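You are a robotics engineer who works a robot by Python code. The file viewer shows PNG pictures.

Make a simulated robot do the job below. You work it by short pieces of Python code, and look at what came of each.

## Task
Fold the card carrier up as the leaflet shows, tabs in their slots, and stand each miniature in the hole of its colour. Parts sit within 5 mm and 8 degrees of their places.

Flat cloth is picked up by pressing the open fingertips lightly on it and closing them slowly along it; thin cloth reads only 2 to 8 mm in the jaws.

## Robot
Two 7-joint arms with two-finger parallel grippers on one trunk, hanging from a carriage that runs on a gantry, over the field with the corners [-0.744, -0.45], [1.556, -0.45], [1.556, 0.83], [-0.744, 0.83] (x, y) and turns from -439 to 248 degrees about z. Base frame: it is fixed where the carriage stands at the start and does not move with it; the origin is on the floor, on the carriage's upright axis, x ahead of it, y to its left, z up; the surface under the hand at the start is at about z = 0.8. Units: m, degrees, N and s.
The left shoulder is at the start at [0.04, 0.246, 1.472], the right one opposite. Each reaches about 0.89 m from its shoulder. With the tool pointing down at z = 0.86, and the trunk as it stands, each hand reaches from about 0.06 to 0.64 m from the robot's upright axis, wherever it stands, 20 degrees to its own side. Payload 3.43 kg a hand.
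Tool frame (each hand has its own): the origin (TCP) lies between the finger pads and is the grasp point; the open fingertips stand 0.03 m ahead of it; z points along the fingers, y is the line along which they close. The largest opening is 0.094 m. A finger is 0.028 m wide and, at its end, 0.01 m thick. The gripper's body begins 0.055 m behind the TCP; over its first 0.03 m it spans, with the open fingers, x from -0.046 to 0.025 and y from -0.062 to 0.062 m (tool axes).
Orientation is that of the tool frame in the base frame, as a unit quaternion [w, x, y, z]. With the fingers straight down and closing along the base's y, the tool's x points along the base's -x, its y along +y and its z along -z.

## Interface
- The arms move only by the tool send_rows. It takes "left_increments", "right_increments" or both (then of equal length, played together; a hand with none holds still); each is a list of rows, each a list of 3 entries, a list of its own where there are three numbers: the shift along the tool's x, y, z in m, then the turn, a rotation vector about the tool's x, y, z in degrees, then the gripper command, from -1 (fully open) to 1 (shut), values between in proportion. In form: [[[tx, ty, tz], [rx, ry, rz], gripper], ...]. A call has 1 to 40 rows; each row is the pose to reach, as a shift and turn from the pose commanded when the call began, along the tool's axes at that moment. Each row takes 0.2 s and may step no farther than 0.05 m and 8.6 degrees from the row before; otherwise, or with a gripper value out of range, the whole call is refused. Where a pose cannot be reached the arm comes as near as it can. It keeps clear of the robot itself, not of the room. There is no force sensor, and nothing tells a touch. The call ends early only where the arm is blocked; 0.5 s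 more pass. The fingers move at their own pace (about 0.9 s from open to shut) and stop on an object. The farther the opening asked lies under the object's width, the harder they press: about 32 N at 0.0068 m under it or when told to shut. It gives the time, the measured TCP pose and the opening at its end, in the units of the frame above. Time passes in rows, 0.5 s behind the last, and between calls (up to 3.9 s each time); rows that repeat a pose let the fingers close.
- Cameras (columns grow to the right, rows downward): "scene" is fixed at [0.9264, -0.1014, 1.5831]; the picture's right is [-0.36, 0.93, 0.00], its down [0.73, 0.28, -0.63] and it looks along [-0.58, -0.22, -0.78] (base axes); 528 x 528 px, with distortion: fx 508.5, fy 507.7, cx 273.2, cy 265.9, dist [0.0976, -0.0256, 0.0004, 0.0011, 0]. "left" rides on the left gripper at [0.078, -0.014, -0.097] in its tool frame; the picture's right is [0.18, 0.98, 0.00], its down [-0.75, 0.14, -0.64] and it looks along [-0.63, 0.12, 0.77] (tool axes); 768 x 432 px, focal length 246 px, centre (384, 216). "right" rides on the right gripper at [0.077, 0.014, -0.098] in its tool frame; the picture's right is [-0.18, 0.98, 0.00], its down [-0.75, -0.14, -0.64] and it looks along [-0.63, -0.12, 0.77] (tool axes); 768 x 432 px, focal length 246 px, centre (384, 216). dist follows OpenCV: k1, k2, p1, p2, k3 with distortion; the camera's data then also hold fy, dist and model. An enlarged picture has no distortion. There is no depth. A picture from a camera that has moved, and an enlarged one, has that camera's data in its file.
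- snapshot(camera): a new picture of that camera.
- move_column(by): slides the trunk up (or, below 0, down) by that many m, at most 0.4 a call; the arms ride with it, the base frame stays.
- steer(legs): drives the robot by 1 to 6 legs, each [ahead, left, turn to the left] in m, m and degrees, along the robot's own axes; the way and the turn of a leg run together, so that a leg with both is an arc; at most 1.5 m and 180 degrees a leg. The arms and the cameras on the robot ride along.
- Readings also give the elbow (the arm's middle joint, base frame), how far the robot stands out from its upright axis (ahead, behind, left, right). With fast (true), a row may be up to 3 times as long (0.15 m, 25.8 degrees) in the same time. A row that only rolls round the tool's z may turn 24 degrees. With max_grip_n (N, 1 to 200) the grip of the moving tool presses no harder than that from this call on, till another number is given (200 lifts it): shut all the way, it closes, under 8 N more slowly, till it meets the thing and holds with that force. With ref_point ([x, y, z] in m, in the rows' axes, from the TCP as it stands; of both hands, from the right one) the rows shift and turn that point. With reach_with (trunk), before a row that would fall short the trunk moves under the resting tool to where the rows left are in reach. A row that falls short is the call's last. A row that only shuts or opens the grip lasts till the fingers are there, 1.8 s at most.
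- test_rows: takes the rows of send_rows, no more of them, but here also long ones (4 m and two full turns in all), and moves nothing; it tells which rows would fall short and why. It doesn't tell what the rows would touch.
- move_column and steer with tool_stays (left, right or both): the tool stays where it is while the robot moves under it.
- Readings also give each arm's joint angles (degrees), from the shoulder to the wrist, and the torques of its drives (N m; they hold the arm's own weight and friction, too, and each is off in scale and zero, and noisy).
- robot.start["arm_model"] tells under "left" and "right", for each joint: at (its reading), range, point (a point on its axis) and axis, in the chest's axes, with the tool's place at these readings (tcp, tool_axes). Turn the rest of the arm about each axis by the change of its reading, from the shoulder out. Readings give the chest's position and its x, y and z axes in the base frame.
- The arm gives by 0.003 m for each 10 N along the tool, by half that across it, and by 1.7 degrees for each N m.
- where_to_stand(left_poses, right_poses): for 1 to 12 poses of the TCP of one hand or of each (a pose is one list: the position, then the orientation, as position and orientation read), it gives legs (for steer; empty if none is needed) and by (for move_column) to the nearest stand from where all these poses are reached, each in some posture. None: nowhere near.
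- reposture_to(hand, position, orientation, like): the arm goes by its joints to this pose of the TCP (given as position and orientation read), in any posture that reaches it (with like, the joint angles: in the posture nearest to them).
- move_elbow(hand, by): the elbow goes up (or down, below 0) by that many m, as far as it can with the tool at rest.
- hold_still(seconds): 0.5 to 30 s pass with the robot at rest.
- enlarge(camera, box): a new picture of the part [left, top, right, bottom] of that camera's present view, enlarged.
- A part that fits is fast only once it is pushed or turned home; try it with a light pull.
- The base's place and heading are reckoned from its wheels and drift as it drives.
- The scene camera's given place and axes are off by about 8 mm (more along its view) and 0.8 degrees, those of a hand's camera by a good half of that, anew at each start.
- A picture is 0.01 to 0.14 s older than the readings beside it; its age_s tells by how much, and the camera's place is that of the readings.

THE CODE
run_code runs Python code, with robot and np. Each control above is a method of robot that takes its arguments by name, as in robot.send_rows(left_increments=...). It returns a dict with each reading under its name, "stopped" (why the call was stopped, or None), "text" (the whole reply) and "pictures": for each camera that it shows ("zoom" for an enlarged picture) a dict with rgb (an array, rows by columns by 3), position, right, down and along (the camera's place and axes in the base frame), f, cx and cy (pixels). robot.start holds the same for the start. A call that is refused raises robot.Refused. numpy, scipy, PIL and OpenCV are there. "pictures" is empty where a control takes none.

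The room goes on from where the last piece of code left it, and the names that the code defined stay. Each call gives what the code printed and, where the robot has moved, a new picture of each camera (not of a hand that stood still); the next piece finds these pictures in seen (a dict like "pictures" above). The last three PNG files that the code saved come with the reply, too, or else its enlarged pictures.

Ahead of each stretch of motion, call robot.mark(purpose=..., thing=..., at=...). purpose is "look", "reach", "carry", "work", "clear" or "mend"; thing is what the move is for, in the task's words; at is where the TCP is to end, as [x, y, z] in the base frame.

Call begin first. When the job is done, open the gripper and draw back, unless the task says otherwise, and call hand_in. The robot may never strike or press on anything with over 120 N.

Request:
begin()

```text
The code runs in /workdir/runs/start0.
t: 0.0
left_position: [0.5428, -0.0149, 1.1195]
left_orientation: [0.0, 0.0, 1.0, 0.0]
left_width: 0.0942
left_joint angles: [31.8, -14.6, -24.5, 76.0, 3.8, -110.7, 24.7]
left_joint torques: [17.17, -6.27, 0.48, 8.66, -0.21, -0.06, 0.01]
left_elbow: [0.2356, 0.1495, 1.2125]
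right_position: [0.2584, -0.2965, 1.0353]
right_orientation: [0.0, 0.0, 1.0, 0.0]
right_width: 0.0939
right_joint angles: [25.5, 66.1, -55.5, 130.6, -83.6, -34.2, 144.9]
right_joint torques: [7.27, 9.92, 5.8, 3.57, -0.18, -0.14, 0.02]
right_elbow: [0.1245, -0.5467, 1.3316]
trunk travel left (down, up): [-0.625, 0.156]
robot x, y, heading: [-0.0011, 0.0005, -0.1]
stands out: [0.595, 0.094, 0.316, 0.622]
chest position: [0.0007, -0.0003, 1.4721]
chest axes: [[1.0, 0.0, 0.0], [0.0, 1.0, 0.0], [0.0, 0.0, 1.0]]
at 0 s; pictures: scene, right, left
```

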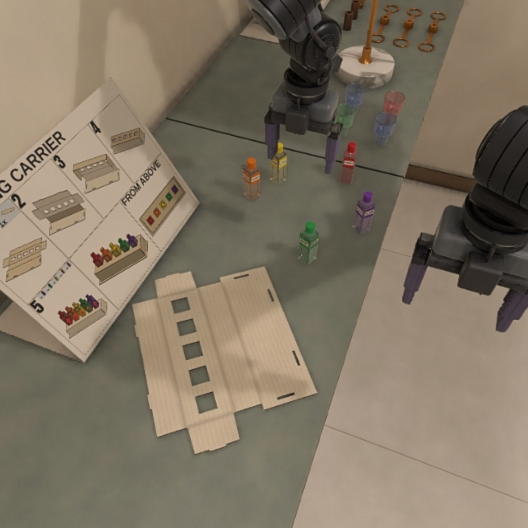

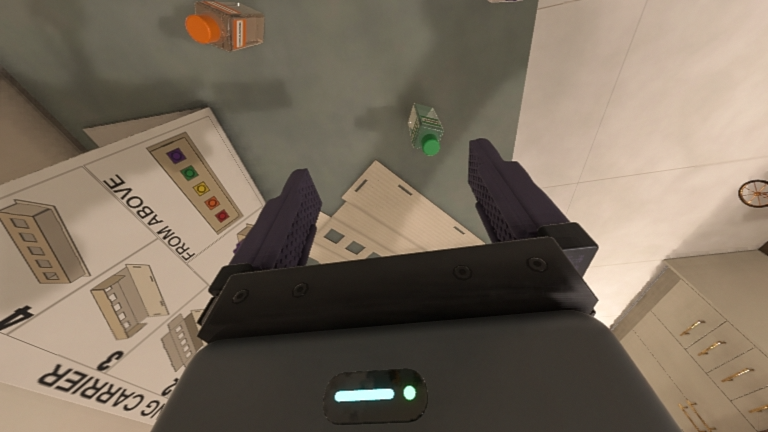

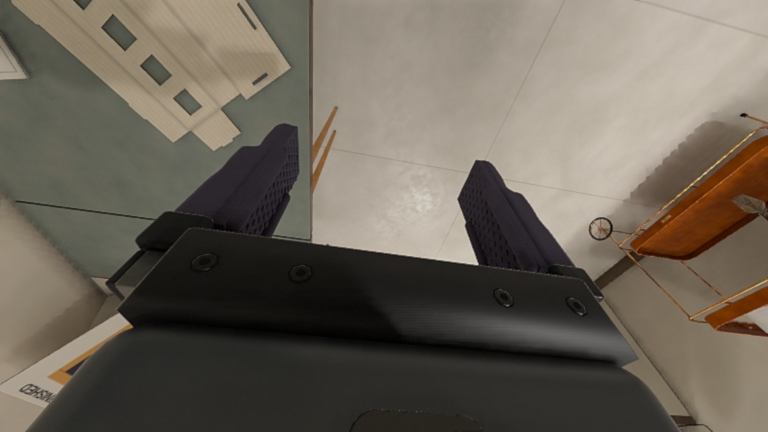

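```python
import numpy as np, cv2, json
from PIL import Image
print(robot.start.keys())
print(robot.start["arm_model"])
for k,v in robot.start['pictures'].items():
    print(k,{a:b for a,b in v.items() if a!='rgb'})
def zoom(cam,box,name):
    r=robot.enlarge(camera=cam,box=box)
    p=r['pictures']['zoom']
    Image.fromarray(p['rgb']).save(name)
    print(p['rgb'].shape,{a:b for a,b in p.items() if a!='rgb'})
    return p
z1=zoom('scene',[0,70,210,280],'z1.png')
z2=zoom('scene',[0,180,160,370],'z2.png')
z3=zoom('scene',[120,255,330,465],'z3.png')
```

```text
dict_keys(['stopped', 'text', 't', 'left_position', 'left_orientation', 'left_width', 'left_joint angles', 'left_joint torques', 'left_elbow', 'right_position', 'right_orientation', 'right_width', 'right_joint angles', 'right_joint torques', 'right_elbow', 'trunk travel left (down, up)', 'robot x, y, heading', 'stands out', 'chest position', 'chest axes', 'pictures', 'arm_model'])
{'left': {'at': [31.81, -14.6, -24.49, 76.04, 3.81, -110.73, 24.68], 'range': [[-66.0, 170.0], [-23.0, 147.0], [-147.0, 147.0], [2.0, 144.0], [-84.0, 84.0], [-115.0, 115.0], [-172.0, 172.0]], 'point': [[0.04, 0.1732, 0.0], [0.04, 0.2462, 0.0], [0.0918, 0.2206, -0.0836], [0.2353, 0.1482, -0.2608], [0.4774, 0.0162, -0.1901], [0.5438, -0.0144, -0.1624], [0.5438, -0.0144, -0.2174]], 'axis': [[0.0, -1.0, 0.0], [0.8498, 0.0, 0.527], [-0.51, 0.2521, 0.8224], [-0.4733, -0.8806, -0.0235], [-0.3216, 0.1479, 0.9352], [-0.4177, -0.9086, 0.0], [0.0, 0.0, 1.0]], 'slides': [False, False, False, False, False, False, False], 'tcp': [0.5438, -0.0144, -0.3524], 'tool_axes': [[-1.0, 0.0001, 0.0], [0.0001, 1.0, 0.0], [0.0, 0.0, -1.0]]}, 'right': {'at': [25.53, 66.07, -55.46, 130.6, -83.65, -34.15, 144.87], 'range': [[-66.0, 170.0], [-23.0, 147.0], [-147.0, 147.0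], [2.0, 144.0], [-84.0, 84.0], [-115.0, 115.0], [-172.0, 172.0]], 'point': [[0.04, -0.1732, 0.0], [0.04, -0.2462, 0.0], [0.0578, -0.3391, -0.0372], [0.1254, -0.5454, -0.1376], [0.294, -0.3202, -0.1812], [0.2582, -0.295, -0.2459], [0.2582, -0.295, -0.3009]], 'axis': [[0.0, -1.0, 0.0], [-0.9024, 0.0, -0.431], [0.1748, -0.914, -0.366], [0.5199, -0.23, 0.8227], [0.6768, -0.4766, -0.561], [0.5754, 0.8178, -0.0006], [0.0, -0.0007, -1.0]], 'slides': [False, False, False, False, False, False, False], 'tcp': [0.2582, -0.2951, -0.4359], 'tool_axes': [[-1.0, 0.0, 0.0], [0.0, 1.0, -0.0007], [0.0, -0.0007, -1.0]]}}
scene {'position': array([ 0.9264, -0.1014,  1.5831]), 'right': array([-0.359 ,  0.9333,  0.    ]), 'down': array([ 0.7281,  0.2801, -0.6257]), 'along': array([-0.584 , -0.2246, -0.7801]), 'f': 508.5, 'cx': 273.2, 'cy': 265.9, 'fy': 507.7, 'dist': array([ 0.0976, -0.0256,  0.0004,  0.0011,  0.    ]), 'model': 'radial', 'age_s': 0.045}
right {'position': array([ 0.1812, -0.2804,  1.134 ]), 'right': array([ 1.854e-01,  9.827e-01, -7.000e-04]), 'down': array([ 0.7537, -0.1417,  0.6418]), 'along': array([ 0.6305, -0.1196, -0.7669]), 'f': 246.1, 'cx': 384.0, 'cy': 216.0, 'age_s': 0.025}
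left {'position': array([ 0.467 , -0.0283,  1.2168]), 'right': array([-1.844e-01,  9.828e-01,  7.000e-04]), 'down': array([0.7531, 0.1408, 0.6426]), 'along': array([ 0.6316,  0.119 , -0.7662]), 'f': 246.1, 'cx': 384.0, 'cy': 216.0, 'age_s': 0.033}
(528, 528, 3) {'position': array([ 0.9264, -0.1014,  1.5831]), 'right': array([-0.359 ,  0.9333,  0.    ]), 'down': array([ 0.7281,  0.2801, -0.6257]), 'along': array([-0.584 , -0.2246, -0.7801]), 'f': 1293.5, 'cx': 679.3, 'cy': 492.1, 'age_s': 0.045}
(528, 528, 3) {'position': array([ 0.9264, -0.1014,  1.5831]), 'right': array([-0.359 ,  0.9333,  0.    ]), 'down': array([ 0.7281,  0.2801, -0.6257]), 'along': array([-0.584 , -0.2246, -0.7801]), 'f': 1421.3, 'cx': 746.3, 'cy': 238.9, 'age_s': 0.045}
(528, 528, 3) {'position': array([ 0.9264, -0.1014,  1.5831]), 'right': array([-0.359 ,  0.9333,  0.    ]), 'down': array([ 0.7281,  0.2801, -0.6257]), 'along': array([-0.584 , -0.2246, -0.7801]), 'f': 1286.5, 'cx': 384.6, 'cy': 29.1, 'age_s': 0.045}
at 0 s; pictures: z1.png, z2.png, z3.png
```

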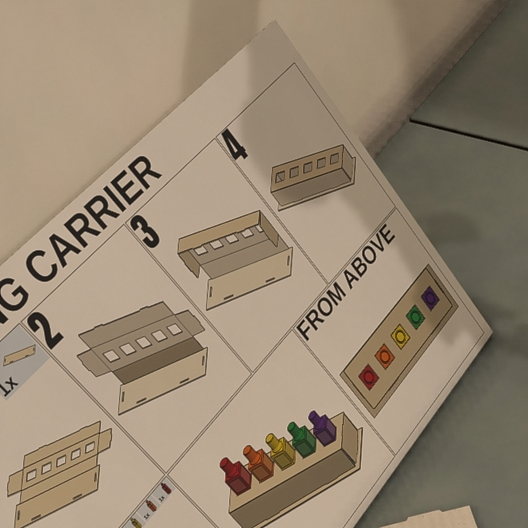

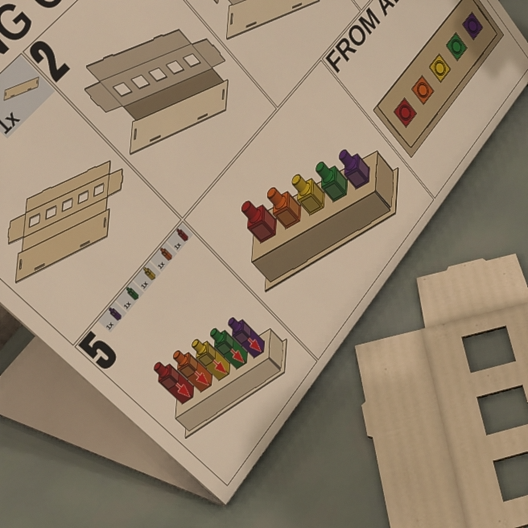

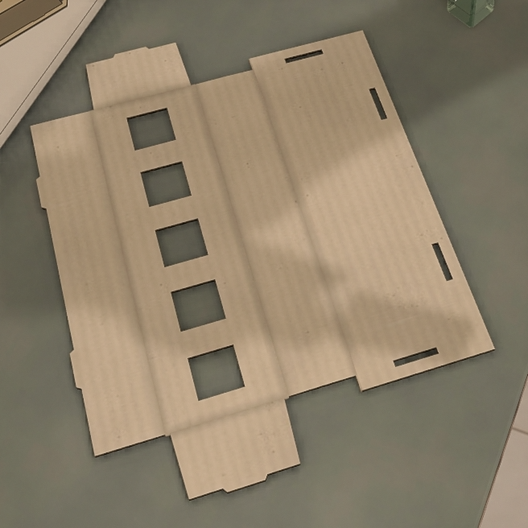

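```python
z1=zoom('scene',[0,215,70,285],'z1.png')
z2=zoom('scene',[25,175,95,245],'z2.png')
z3=zoom('scene',[62,138,132,208],'z3.png')
```

```text
(528, 528, 3) {'position': array([ 0.9264, -0.1014,  1.5831]), 'right': array([-0.359 ,  0.9333,  0.    ]), 'down': array([ 0.7281,  0.2801, -0.6257]), 'along': array([-0.584 , -0.2246, -0.7801]), 'f': 3883.7, 'cx': 2039.8, 'cy': 384.2, 'age_s': 0.045}
(528, 528, 3) {'position': array([ 0.9264, -0.1014,  1.5831]), 'right': array([-0.359 ,  0.9333,  0.    ]), 'down': array([ 0.7281,  0.2801, -0.6257]), 'along': array([-0.584 , -0.2246, -0.7801]), 'f': 3874.6, 'cx': 1861.8, 'cy': 684.9, 'age_s': 0.045}
(528, 528, 3) {'position': array([ 0.9264, -0.1014,  1.5831]), 'right': array([-0.359 ,  0.9333,  0.    ]), 'down': array([ 0.7281,  0.2801, -0.6257]), 'along': array([-0.584 , -0.2246, -0.7801]), 'f': 3865.5, 'cx': 1585.1, 'cy': 962.5, 'age_s': 0.045}
at 0 s; pictures: z1.png, z2.png, z3.png
```

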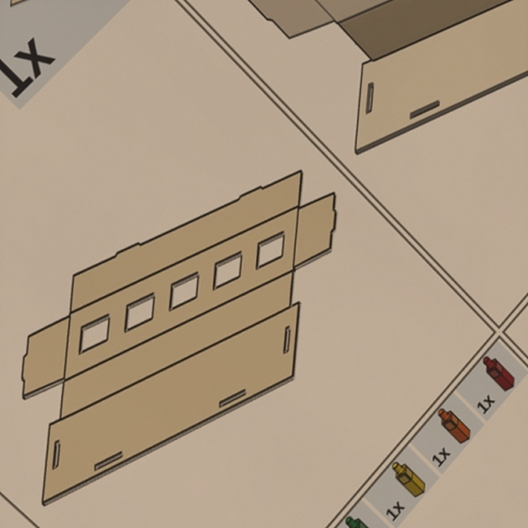

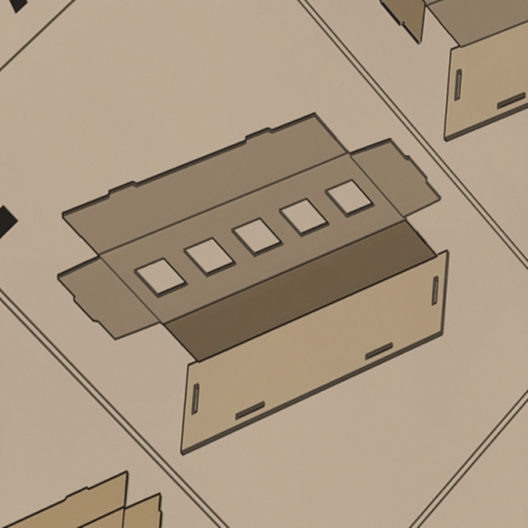

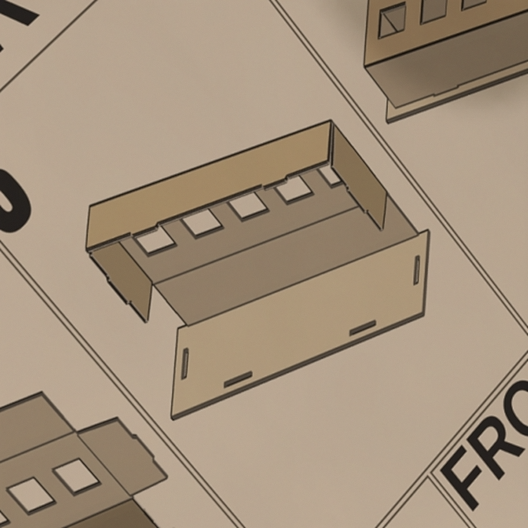

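```python
z1=zoom('scene',[95,105,165,175],'z1.png')
z2=zoom('scene',[85,222,155,292],'z2.png')
z3=zoom('scene',[128,168,198,238],'z3.png')
```

```text
(528, 528, 3) {'position': array([ 0.9264, -0.1014,  1.5831]), 'right': array([-0.359 ,  0.9333,  0.    ]), 'down': array([ 0.7281,  0.2801, -0.6257]), 'along': array([-0.584 , -0.2246, -0.7801]), 'f': 3874.6, 'cx': 1341.6, 'cy': 1212.9, 'age_s': 0.045}
(528, 528, 3) {'position': array([ 0.9264, -0.1014,  1.5831]), 'right': array([-0.359 ,  0.9333,  0.    ]), 'down': array([ 0.7281,  0.2801, -0.6257]), 'along': array([-0.584 , -0.2246, -0.7801]), 'f': 3852.0, 'cx': 1414.0, 'cy': 331.1, 'age_s': 0.045}
(528, 528, 3) {'position': array([ 0.9264, -0.1014,  1.5831]), 'right': array([-0.359 ,  0.9333,  0.    ]), 'down': array([ 0.7281,  0.2801, -0.6257]), 'along': array([-0.584 , -0.2246, -0.7801]), 'f': 3847.5, 'cx': 1092.5, 'cy': 738.0, 'age_s': 0.045}
at 0 s; pictures: z1.png, z2.png, z3.png
```

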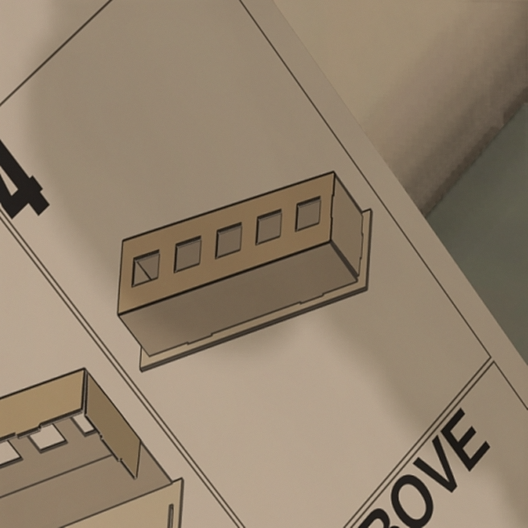

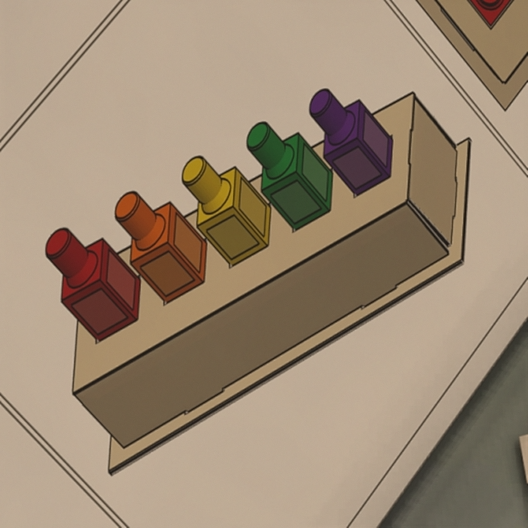

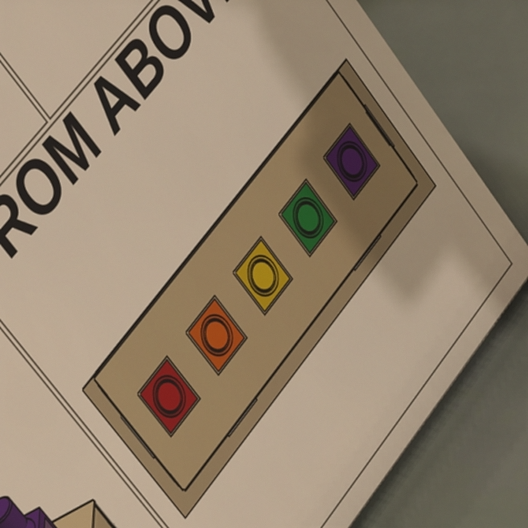

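```python
z1=zoom('right',[0,190,200,390],'z1.png')
z2=zoom('right',[120,100,280,260],'z2.png')
z3=zoom('scene',[230,125,390,285],'z3.png')
```

```text
(432, 768, 3) {'position': array([ 0.1812, -0.2804,  1.134 ]), 'right': array([ 1.854e-01,  9.827e-01, -7.000e-04]), 'down': array([ 0.7537, -0.1417,  0.6418]), 'along': array([ 0.6305, -0.1196, -0.7669]), 'f': 531.7, 'cx': 829.4, 'cy': 56.2, 'age_s': 0.025}
(432, 768, 3) {'position': array([ 0.1812, -0.2804,  1.134 ]), 'right': array([ 1.854e-01,  9.827e-01, -7.000e-04]), 'down': array([ 0.7537, -0.1417,  0.6418]), 'along': array([ 0.6305, -0.1196, -0.7669]), 'f': 664.6, 'cx': 880.8, 'cy': 313.2, 'age_s': 0.025}
(528, 528, 3) {'position': array([ 0.9264, -0.1014,  1.5831]), 'right': array([-0.359 ,  0.9333,  0.    ]), 'down': array([ 0.7281,  0.2801, -0.6257]), 'along': array([-0.584 , -0.2246, -0.7801]), 'f': 1685.7, 'cx': 143.0, 'cy': 464.3, 'age_s': 0.045}
at 0 s; pictures: z1.png, z2.png, z3.png
```

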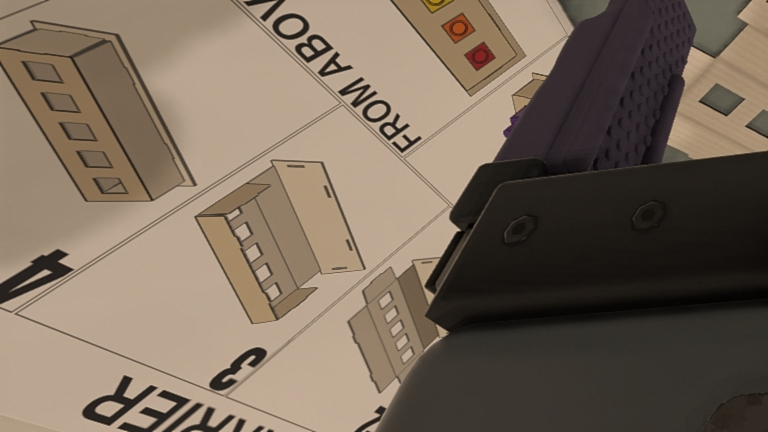

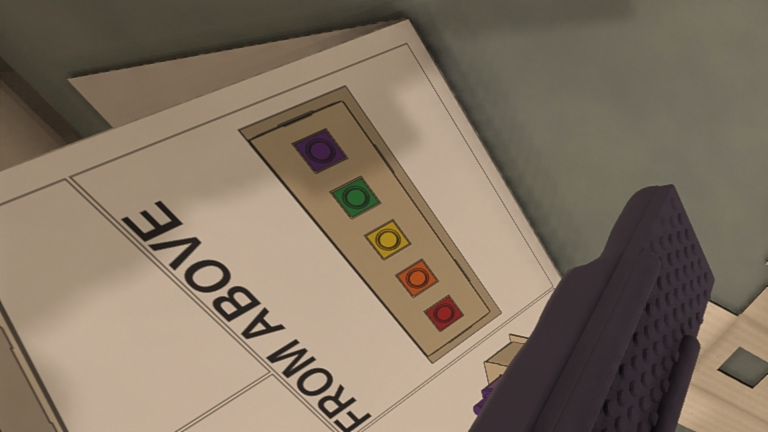

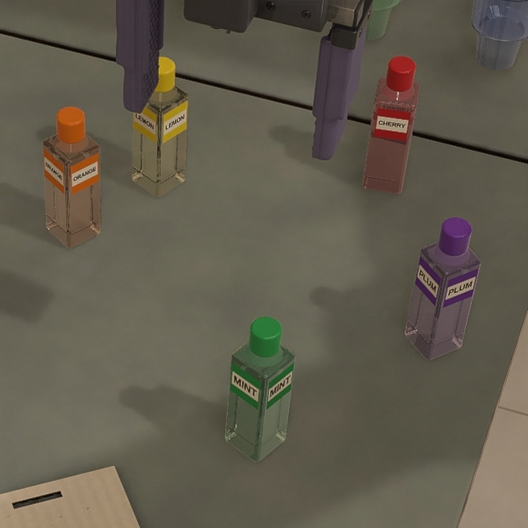

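```python
from scipy.spatial.transform import Rotation as Rot
def Rcam(p):
    R=np.array([p['right'],p['down'],p['along']],float)
    u,s,vt=np.linalg.svd(R); return u@vt
def Kof(p): return np.array([[p['f'],0,p['cx']],[0,p.get('fy',p['f']),p['cy']],[0,0,1.]])
def proj(p,X):
    X=np.atleast_2d(np.array(X,float))
    Y=(X-p['position'])@Rcam(p).T
    d=np.array(p.get('dist',np.zeros(5)),float)
    uv,_=cv2.projectPoints(Y.reshape(-1,1,3),np.zeros(3),np.zeros(3),Kof(p),d)
    return uv.reshape(-1,2)
def ray(p,uv):
    uv=np.array(uv,float).reshape(-1,1,2)
    d=np.array(p.get('dist',np.zeros(5)),float)
    n=cv2.undistortPoints(uv,Kof(p),d).reshape(-1,2)
    v=np.c_[n,np.ones(len(n))]@Rcam(p)
    return v/np.linalg.norm(v,axis=1,keepdims=True)
def onz(p,uv,z):
    v=ray(p,uv); t=(z-p['position'][2])/v[:,2]
    return p['position']+v*t[:,None]
def tri(obs):
    A=np.zeros((3,3));b=np.zeros(3)
    for p,uv in obs:
        v=ray(p,uv)[0];M=np.eye(3)-np.outer(v,v);A+=M;b+=M@p['position']
    X=np.linalg.solve(A,b)
    res=[np.linalg.norm(np.cross(X-p['position'],ray(p,uv)[0])) for p,uv in obs]
    return X,res
def zm(cam,box,name=None):
    p=robot.enlarge(camera=cam,box=[int(b) for b in box])['pictures']['zoom']
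    if name: Image.fromarray(p['rgb']).save(name)
    return p
S0=zm('scene',[120,255,330,465],'z1.png')
L0=zm('left',[0,0,320,180],'z2.png')
R0=zm('right',[290,150,500,270],'z3.png')
np.set_printoptions(precision=4,suppress=True,linewidth=150)
```

```text
at 0 s; pictures: z1.png, z2.png, z3.png
```

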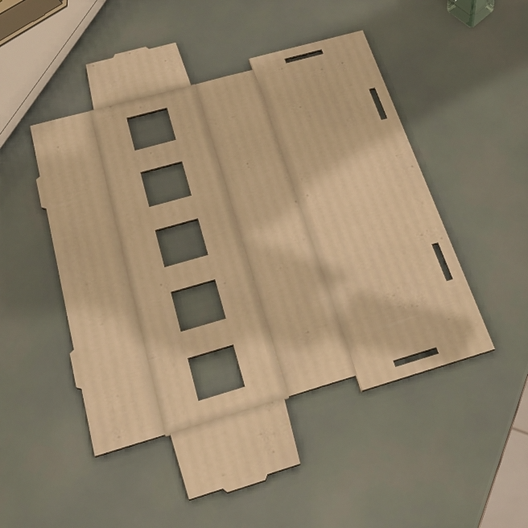

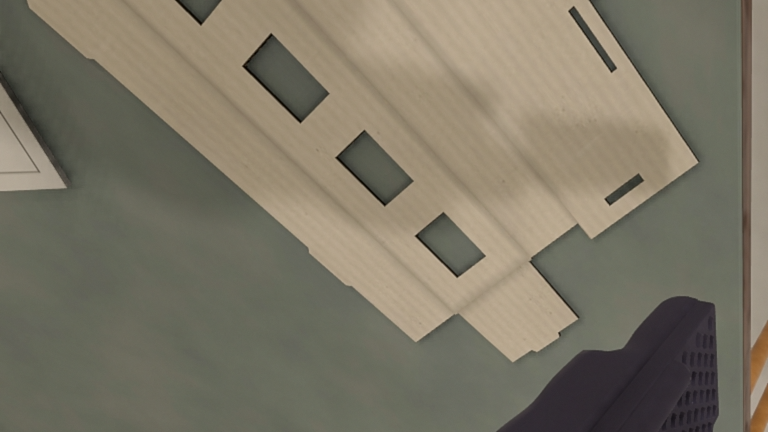

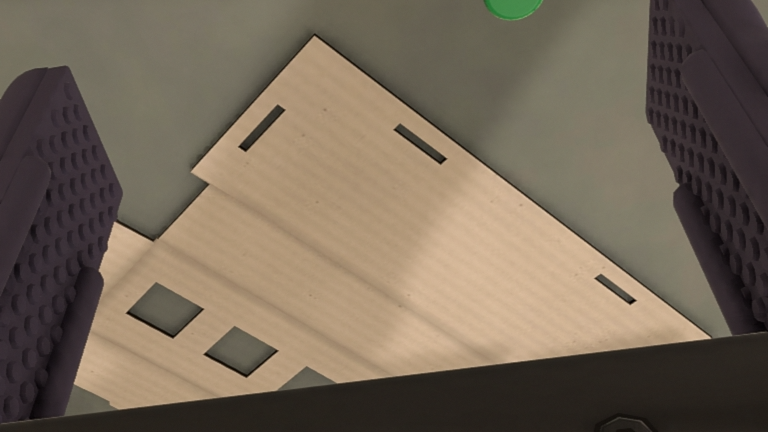

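```python
print(tri([(S0,(494.5,348.5)),(L0,(697,162))]))
print(tri([(S0,(362,389.5)),(L0,(591,239))]))
print(tri([(S0,(300,463)),(L0,(577.5,319))]))
print(tri([(S0,(189,498)),(L0,(513,362))]))
print(tri([(S0,(95,455)),(L0,(416,342))]))
print(tri([(S0,(362.5,30.5)),(R0,(314,35))]))
print(tri([(S0,(249,57.5)),(R0,(191,172))]))
print(tri([(S0,(415.5,356.5)),(L0,(624,189))]))
print(tri([(S0,(442,261)),(L0,(593,39)),(R0,(615,289))]))
print(tri([(L0,(593,39)),(R0,(615,289))]))
def ortho(p,x0,x1,y0,y1,z,s=2000):
    # picture: right=+y, down=+x
    xs=np.arange(x0,x1,1/s);ys=np.arange(y0,y1,1/s)
    X,Y=np.meshgrid(xs,ys,indexing='ij')
    P=np.c_[X.ravel(),Y.ravel(),np.full(X.size,z)]
    uv=proj(p,P).reshape(len(xs),len(ys),2).astype(np.float32)
    return cv2.remap(p['rgb'],uv[...,0],uv[...,1],cv2.INTER_CUBIC)
im=ortho(robot.start['pictures']['scene'],-0.1,0.9,-0.85,0.0,0.8,900)
for x in np.arange(-0.1,0.9,0.1):
    cv2.line(im,(0,int((x+0.1)*900)),(im.shape[1],int((x+0.1)*900)),(255,255,0),1);cv2.putText(im,'%.1f'%x,(0,int((x+0.1)*900)+12),0,0.4,(255,255,0))
for y in np.arange(-0.8,0.0,0.1):
    cv2.line(im,(int((y+0.85)*900),0),(int((y+0.85)*900),im.shape[0]),(255,255,0),1);cv2.putText(im,'%.1f'%y,(int((y+0.85)*900),24),0,0.4,(255,255,0))
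Image.fromarray(im).save('o.png')
```

```text
(array([ 0.5582, -0.1607,  0.7849]), [np.float64(0.005302987415725563), np.float64(0.005302987415725624)])
(array([ 0.6175, -0.2324,  0.7879]), [np.float64(0.004607083233197), np.float64(0.00460708323319707)])
(array([ 0.6764, -0.2504,  0.79  ]), [np.float64(0.004502071860731257), np.float64(0.004502071860731173)])
(array([ 0.7209, -0.3051,  0.7905]), [np.float64(0.004379512162726738), np.float64(0.004379512162726947)])
(array([ 0.7177, -0.3728,  0.7898]), [np.float64(0.003633333972256083), np.float64(0.0036333339722558356)])
(array([ 0.3482, -0.3332,  0.8006]), [np.float64(0.008761000675048355), np.float64(0.008761000675048381)])
(array([ 0.4057, -0.4041,  0.8007]), [np.float64(0.008886022088940501), np.float64(0.008886022088940557)])
(array([ 0.5826, -0.2079,  0.7849]), [np.float64(0.005029483363352442), np.float64(0.005029483363352398)])
(array([ 0.5116, -0.2081,  0.8004]), [np.float64(0.01021017172875756), np.float64(0.006322137261302092), np.float64(0.006429496548998307)])
(array([ 0.5071, -0.2021,  0.8071]), [np.float64(0.0016200484369053862), np.float64(0.0016200484369052301)])
at 0 s; pictures: o.png
```

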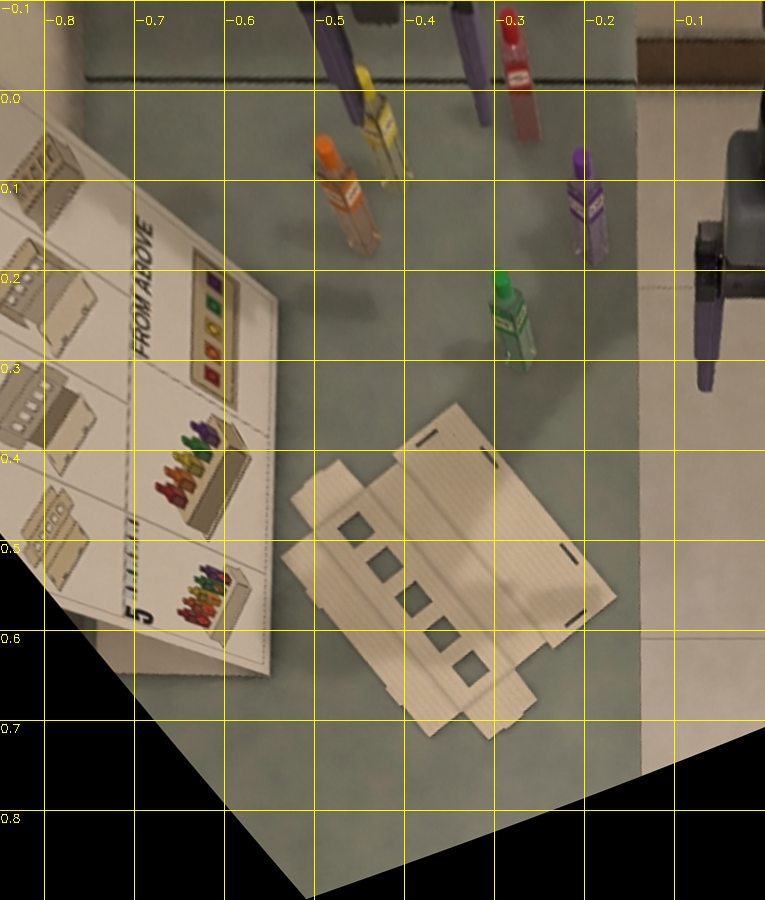

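```python
A1=zm('scene',[150,385,238,473],'z1.png')
A2=zm('scene',[235,335,323,423],'z2.png')
A3=zm('scene',[125,262,213,350],'z3.png')
A4=zm('scene',[205,258,293,346])
A5=zm('scene',[130,330,218,418])
A6=zm('scene',[195,320,283,408])
A7=zm('scene',[195,385,283,473])
```

```text
at 0 s; pictures: z1.png, z2.png, z3.png
```

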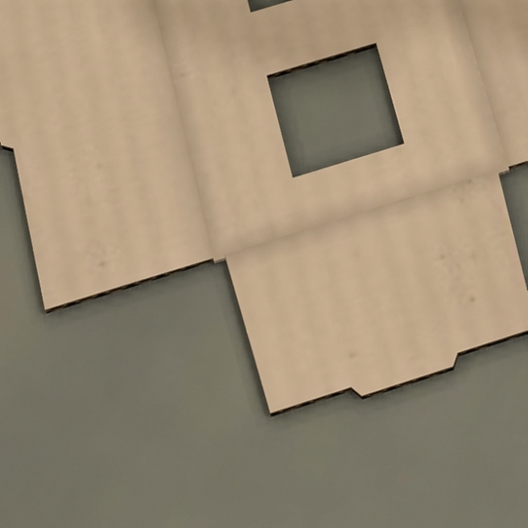

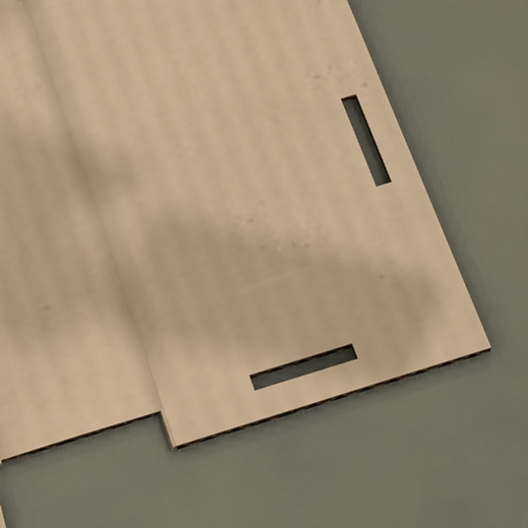

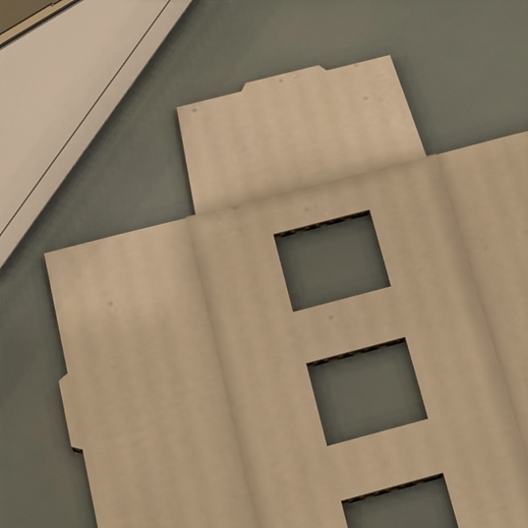

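```python
zc=0.803
c1=onz(A2,[(490,348),(175,446),(160,411)],zc)
print(c1)
Image.fromarray(A4['rgb']).save('z1.png')
P=onz(S0,[(494.5,348.5),(362,389.5),(362.5,30.5),(249,57.5)],zc)
print(P)
a=(P[0]-P[2]+P[1]-P[3]);a/=np.linalg.norm(a);b=np.cross([0,0,1],a)
print(a,b,np.degrees(np.arctan2(a[1],a[0])))
O=(P[1]+P[3])/2
def rect(ps,O,a,b,u0,u1,v0,v1,s=3000):
    us=np.arange(u0,u1,1/s);vs=np.arange(v1,v0,-1/s)
    V,U=np.meshgrid(vs,us,indexing='ij')
    P=O+U.ravel()[:,None]*a+V.ravel()[:,None]*b
    out=np.zeros(U.shape+(3,),np.uint8)
    for p in ps:
        uv=proj(p,P).reshape(U.shape+(2,)).astype(np.float32)
        h,w=p['rgb'].shape[:2]
        m=(uv[...,0]>1)&(uv[...,0]<w-2)&(uv[...,1]>1)&(uv[...,1]<h-2)
        im=cv2.remap(p['rgb'],uv[...,0],uv[...,1],cv2.INTER_CUBIC)
        out[m]=im[m]
    return out
im=rect([S0,A1,A2,A3,A4,A5,A6,A7],O,a,b,-0.21,0.21,-0.2,0.11)
Image.fromarray(im).save('o.png')
def cuv(X): X=np.atleast_2d(X);return np.c_[(X-O)@a,(X-O)@b]*1000
print('A1',cuv(onz(A1,[(46,310),(213,259),(226,259),(270,413),(352,388),(362,396),(453,367),(458,352),(499,174),(509,168),(268,75),(376,43),(403,143),(293,177),(13,149)],zc)))
print('A2',cuv(onz(A2,[(490,348),(175,446),(160,411),(250,375),(352,344),(357,358),(254,390),(341,98),(356,95),(391,182),(376,186)],zc)))
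print('A3',cuv(onz(A3,[(44,253),(194,214),(177,107),(242,91),(245,83),(319,65),(325,70),(390,55),(427,155),(274,234),(370,210),(390,286),(294,311),(307,364),(405,338),(427,418),(328,445),(66,374),(59,380),(71,446),(82,450)],zc)))
```

```text
[[ 0.5649 -0.1642  0.803 ]
 [ 0.6217 -0.234   0.803 ]
 [ 0.614  -0.2415  0.803 ]]
[[ 0.5646 -0.1642  0.803 ]
 [ 0.6213 -0.2341  0.803 ]
 [ 0.3499 -0.3415  0.803 ]
 [ 0.4056 -0.4127  0.803 ]]
[0.7707 0.6372 0.    ] [-0.6372  0.7707  0.    ] 39.58625288744008
A1 [[ 128.6405 -168.3233]
 [ 129.1213 -124.8051]
 [ 130.1933 -121.6099]
 [ 172.5456 -119.8131]
 [ 173.0085  -98.7594]
 [ 175.7654  -96.8592]
 [ 175.9914  -73.1876]
 [ 172.7061  -70.9776]
 [ 130.5894  -48.2683]
 [ 129.8387  -45.3139]
 [  84.0012  -99.7446]
 [  84.2837  -69.8496]
 [ 114.2128  -70.1143]
 [ 114.1023 -100.0028]
 [  82.9196 -168.6377]]
A2 [[141.1278  89.8519]
 [140.4156  -0.1508]
 [129.7624  -0.9458]
 [127.7227  25.3099]
 [128.0666  54.5874]
 [132.3284  54.484 ]
 [132.1418  24.9475]
 [ 55.7274  77.5239]
 [ 56.1833  81.9598]
 [ 85.4967  81.8049]
 [ 85.3238  77.348 ]]
A3 [[-130.0663 -168.3763]
 [-129.9368 -121.8253]
 [-173.1746 -119.3048]
 [-172.9439  -98.3451]
 [-175.8482  -96.8035]
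 [-175.5093  -72.6915]
 [-172.8756  -71.28  ]
 [-172.2371  -50.0101]
 [-129.1252  -47.8317]
 [-114.5396  -99.7157]
 [-114.0006  -69.5372]
 [ -84.1643  -69.9255]
 [ -84.5103  -99.616 ]
 [ -64.5608  -99.7675]
 [ -64.2566  -69.8062]
 [ -34.6915  -69.9308]
 [ -34.9306  -99.6758]
 [ -84.0383 -168.9032]
 [ -82.5948 -171.222 ]
 [ -58.655  -171.4602]
 [ -56.2672 -168.6106]]
at 0 s; pictures: z1.png, o.png
```

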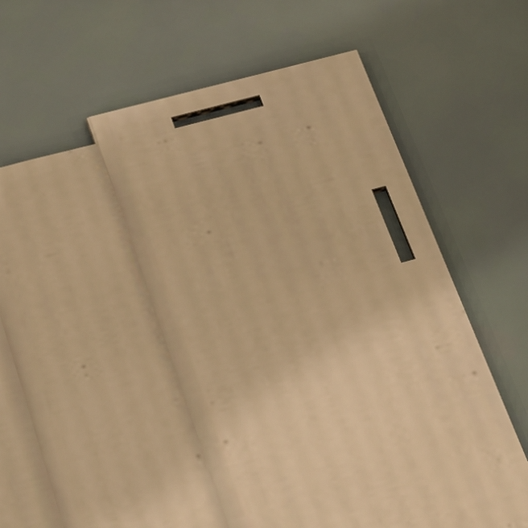

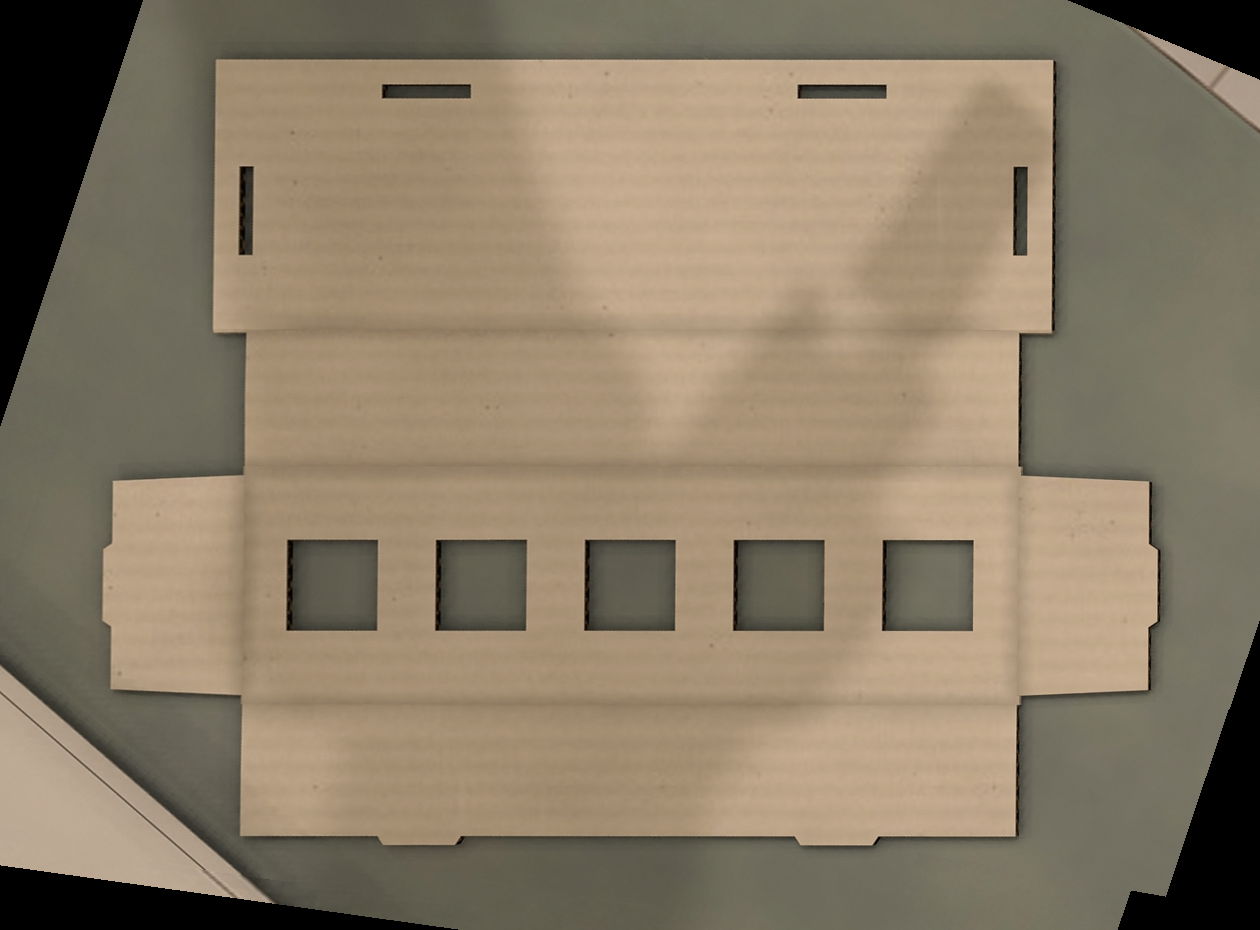

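```python
F1=zm('scene',[385,225,473,313],'z1.png')
F2=zm('scene',[255,100,343,188],'z2.png')
F3=zm('left',[230,110,550,290],'z3.png')
F4=zm('scene',[450,262,528,340])
```

```text
at 0 s; pictures: z1.png, z2.png, z3.png
```

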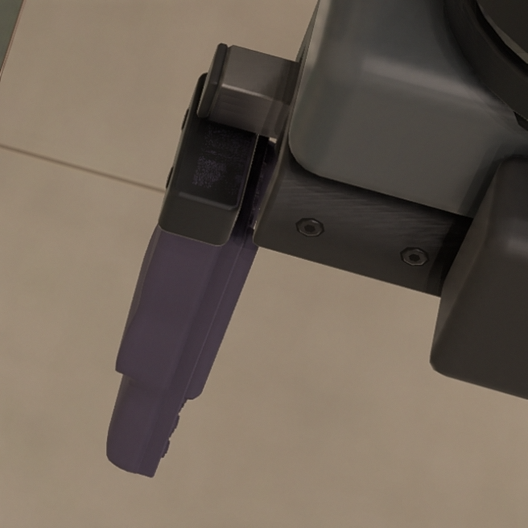

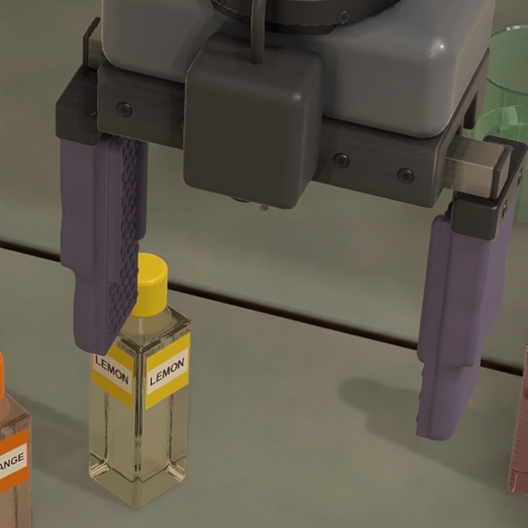

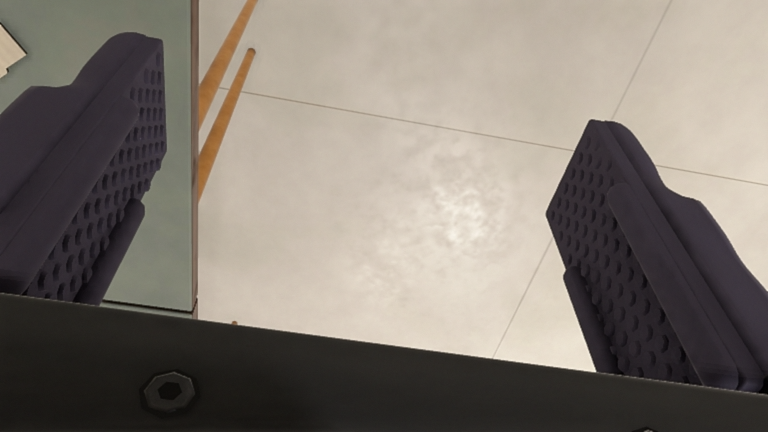

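```python
def q2R(q): return Rot.from_quat([q[1],q[2],q[3],q[0]]).as_matrix()
def R2q(R):
    q=Rot.from_matrix(R).as_quat(); return [float(q[3]),float(q[0]),float(q[1]),float(q[2])]
st=robot.start
def pose(h,r=None):
    r=r or st
    return np.array(r[h+'_position'],float),q2R(r[h+'_orientation'])
pL,RL=pose('left');pR,RR=pose('right')
def onplane(p,uv,P0,n):
    v=ray(p,uv); t=((P0-p['position'])@n)/(v@n)
    return p['position']+v*t[:,None]
X=onplane(F3,[(163,40),(165,152),(137,110),(145,207),(105,300)],pL-0.047*RL[:,1],RL[:,1]);print((X-pL)@RL*1000)
X=onplane(F3,[(590,121),(547,214),(610,190),(564,272),(592,372)],pL+0.047*RL[:,1],RL[:,1]);print((X-pL)@RL*1000)
# overlay of tool points in the scene zooms
def draw(p,pts,name,col=(255,255,0)):
    im=p['rgb'].copy()
    for u,v in proj(p,pts): cv2.drawMarker(im,(int(round(u)),int(round(v))),col,cv2.MARKER_CROSS,9,1)
    Image.fromarray(im).save(name)
tips=np.array([[sx*0.014,sy*0.047,0.03] for sx in(-1,1) for sy in(-1,1)])
draw(F1,pL+tips@RL.T,'z1.png');draw(F2,pR+tips@RR.T,'z2.png');draw(F3,pL+tips@RL.T,'z3.png')
```

```text
[[ 24.3015 -47.      24.4846]
 [ -1.4229 -47.      22.7061]
 [ 18.0092 -47.       5.3254]
 [ -5.215  -47.       6.0516]
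 [ -7.8175 -47.     -19.6772]]
[[ 23.5408  47.      23.9345]
 [ -2.5425  47.      23.6327]
 [ 18.8995  47.       2.9603]
 [ -4.4379  47.       3.6962]
 [ -7.3806  47.     -22.7702]]
at 0 s; pictures: z1.png, z2.png, z3.png
```

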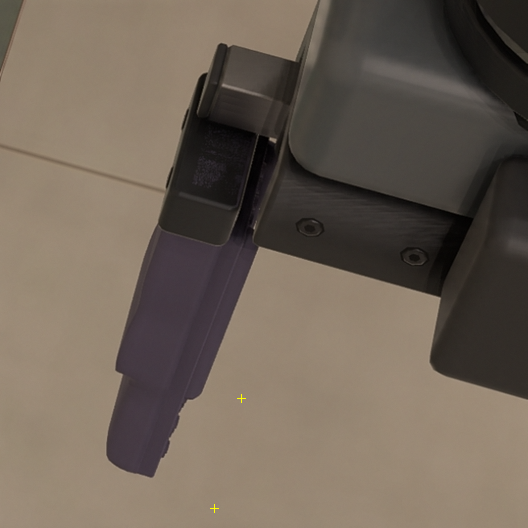

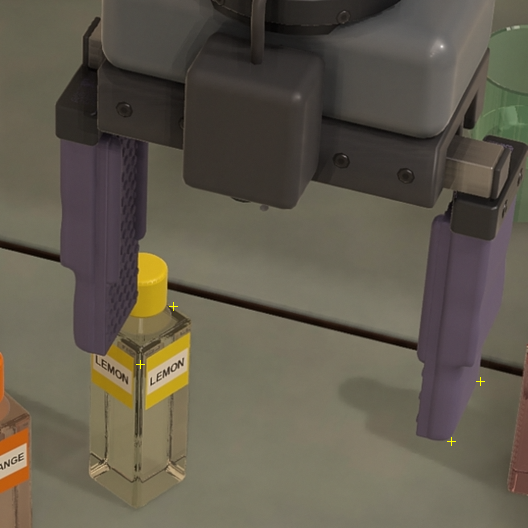

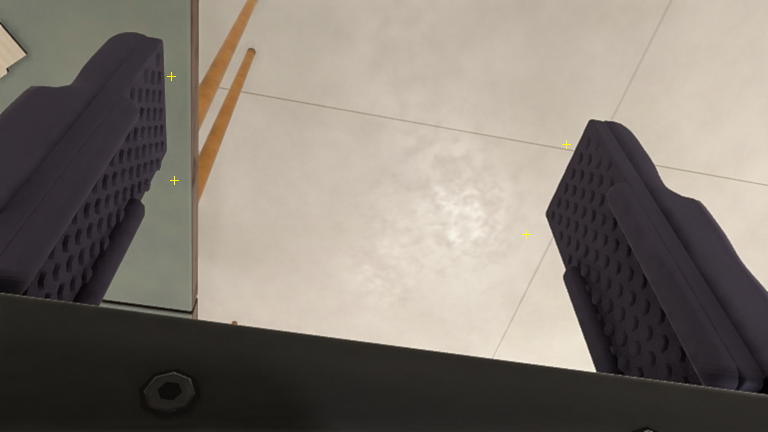

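```python
F5=zm('right',[230,110,550,290],'z1.png')
F6=zm('left',[255,115,335,195],'z2.png')
F7=zm('left',[430,145,510,225],'z3.png')
print(F6['f'],F7['f'])
```

```text
1329.2 1329.2
at 0 s; pictures: z1.png, z2.png, z3.png
```

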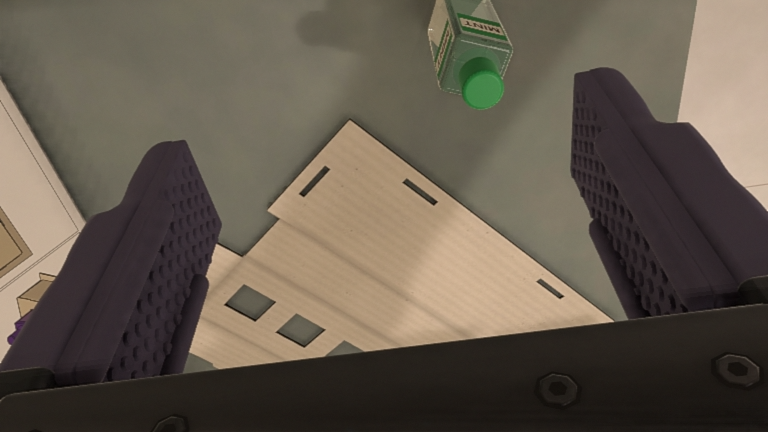

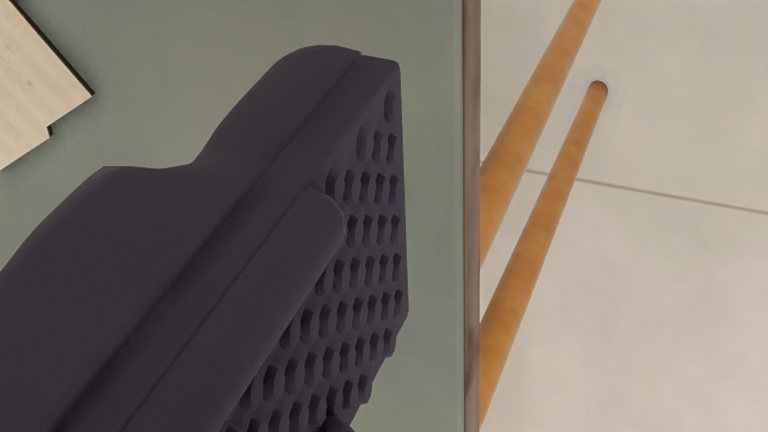

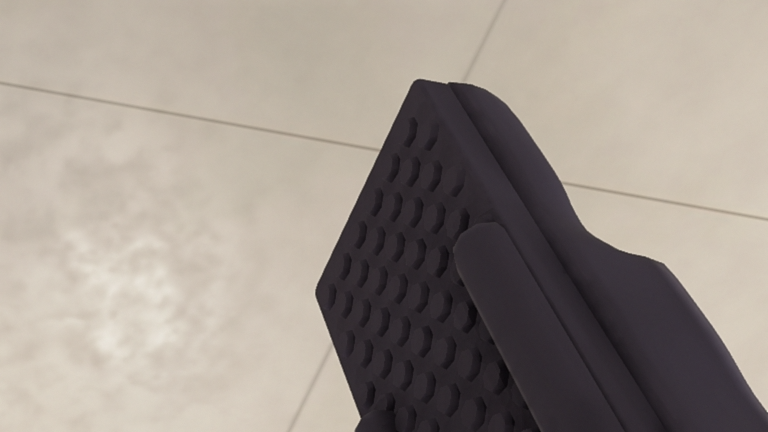

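```python
for w in (0.047,0.0485,0.05):
    print(w)
    X=onplane(F5,[(184,140),(221,222)],pR-w*RR[:,1],RR[:,1]);print((X-pR)@RR*1000)
    X=onplane(F5,[(575,74),(571,172)],pR+w*RR[:,1],RR[:,1]);print((X-pR)@RR*1000)
    X=onplane(F6,[(399,62),(408,316)],pL-w*RL[:,1],RL[:,1]);print((X-pL)@RL*1000)
    X=onplane(F7,[(417,79),(316,293)],pL+w*RL[:,1],RL[:,1]);print((X-pL)@RL*1000)
print((F5['position']-pR)@RR,(F6['position']-pL)@RL)
F8=zm('scene',[470,280,528,338],'z1.png')
F9=zm('scene',[310,135,360,185],'z2.png')
F10=zm('scene',[250,115,300,165],'z3.png')
```

```text
0.047
[[ 10.0811 -47.      41.5578]
 [-18.179  -47.      42.2687]]
[[23.0682 47.     13.4541]
 [-0.134  47.     13.8498]]
[[ 24.4882 -47.      24.2416]
 [ -2.3351 -47.      24.0488]]
[[23.9694 47.     24.0264]
 [-3.0223 47.     24.1856]]
0.0485
[[  8.4855 -48.5     44.892 ]
 [-20.4463 -48.5     45.6198]]
[[20.4404 48.5    18.8985]
 [-3.888  48.5    19.3133]]
[[ 22.1975 -48.5     29.6675]
 [ -5.8233 -48.5     29.4662]]
[[22.6822 48.5    27.0395]
 [-4.9798 48.5    27.2026]]
0.05
[[  6.89   -50.      48.2262]
 [-22.7137 -50.      48.9709]]
[[17.8127 50.     24.3429]
 [-7.6421 50.     24.7769]]
[[ 19.9068 -50.      35.0935]
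 [ -9.3114 -50.      34.8835]]
[[21.3951 50.     30.0525]
 [-6.9373 50.     30.2197]]
[ 0.0772  0.0161 -0.0987] [ 0.0758 -0.0134 -0.0973]
at 0 s; pictures: z1.png, z2.png, z3.png
```

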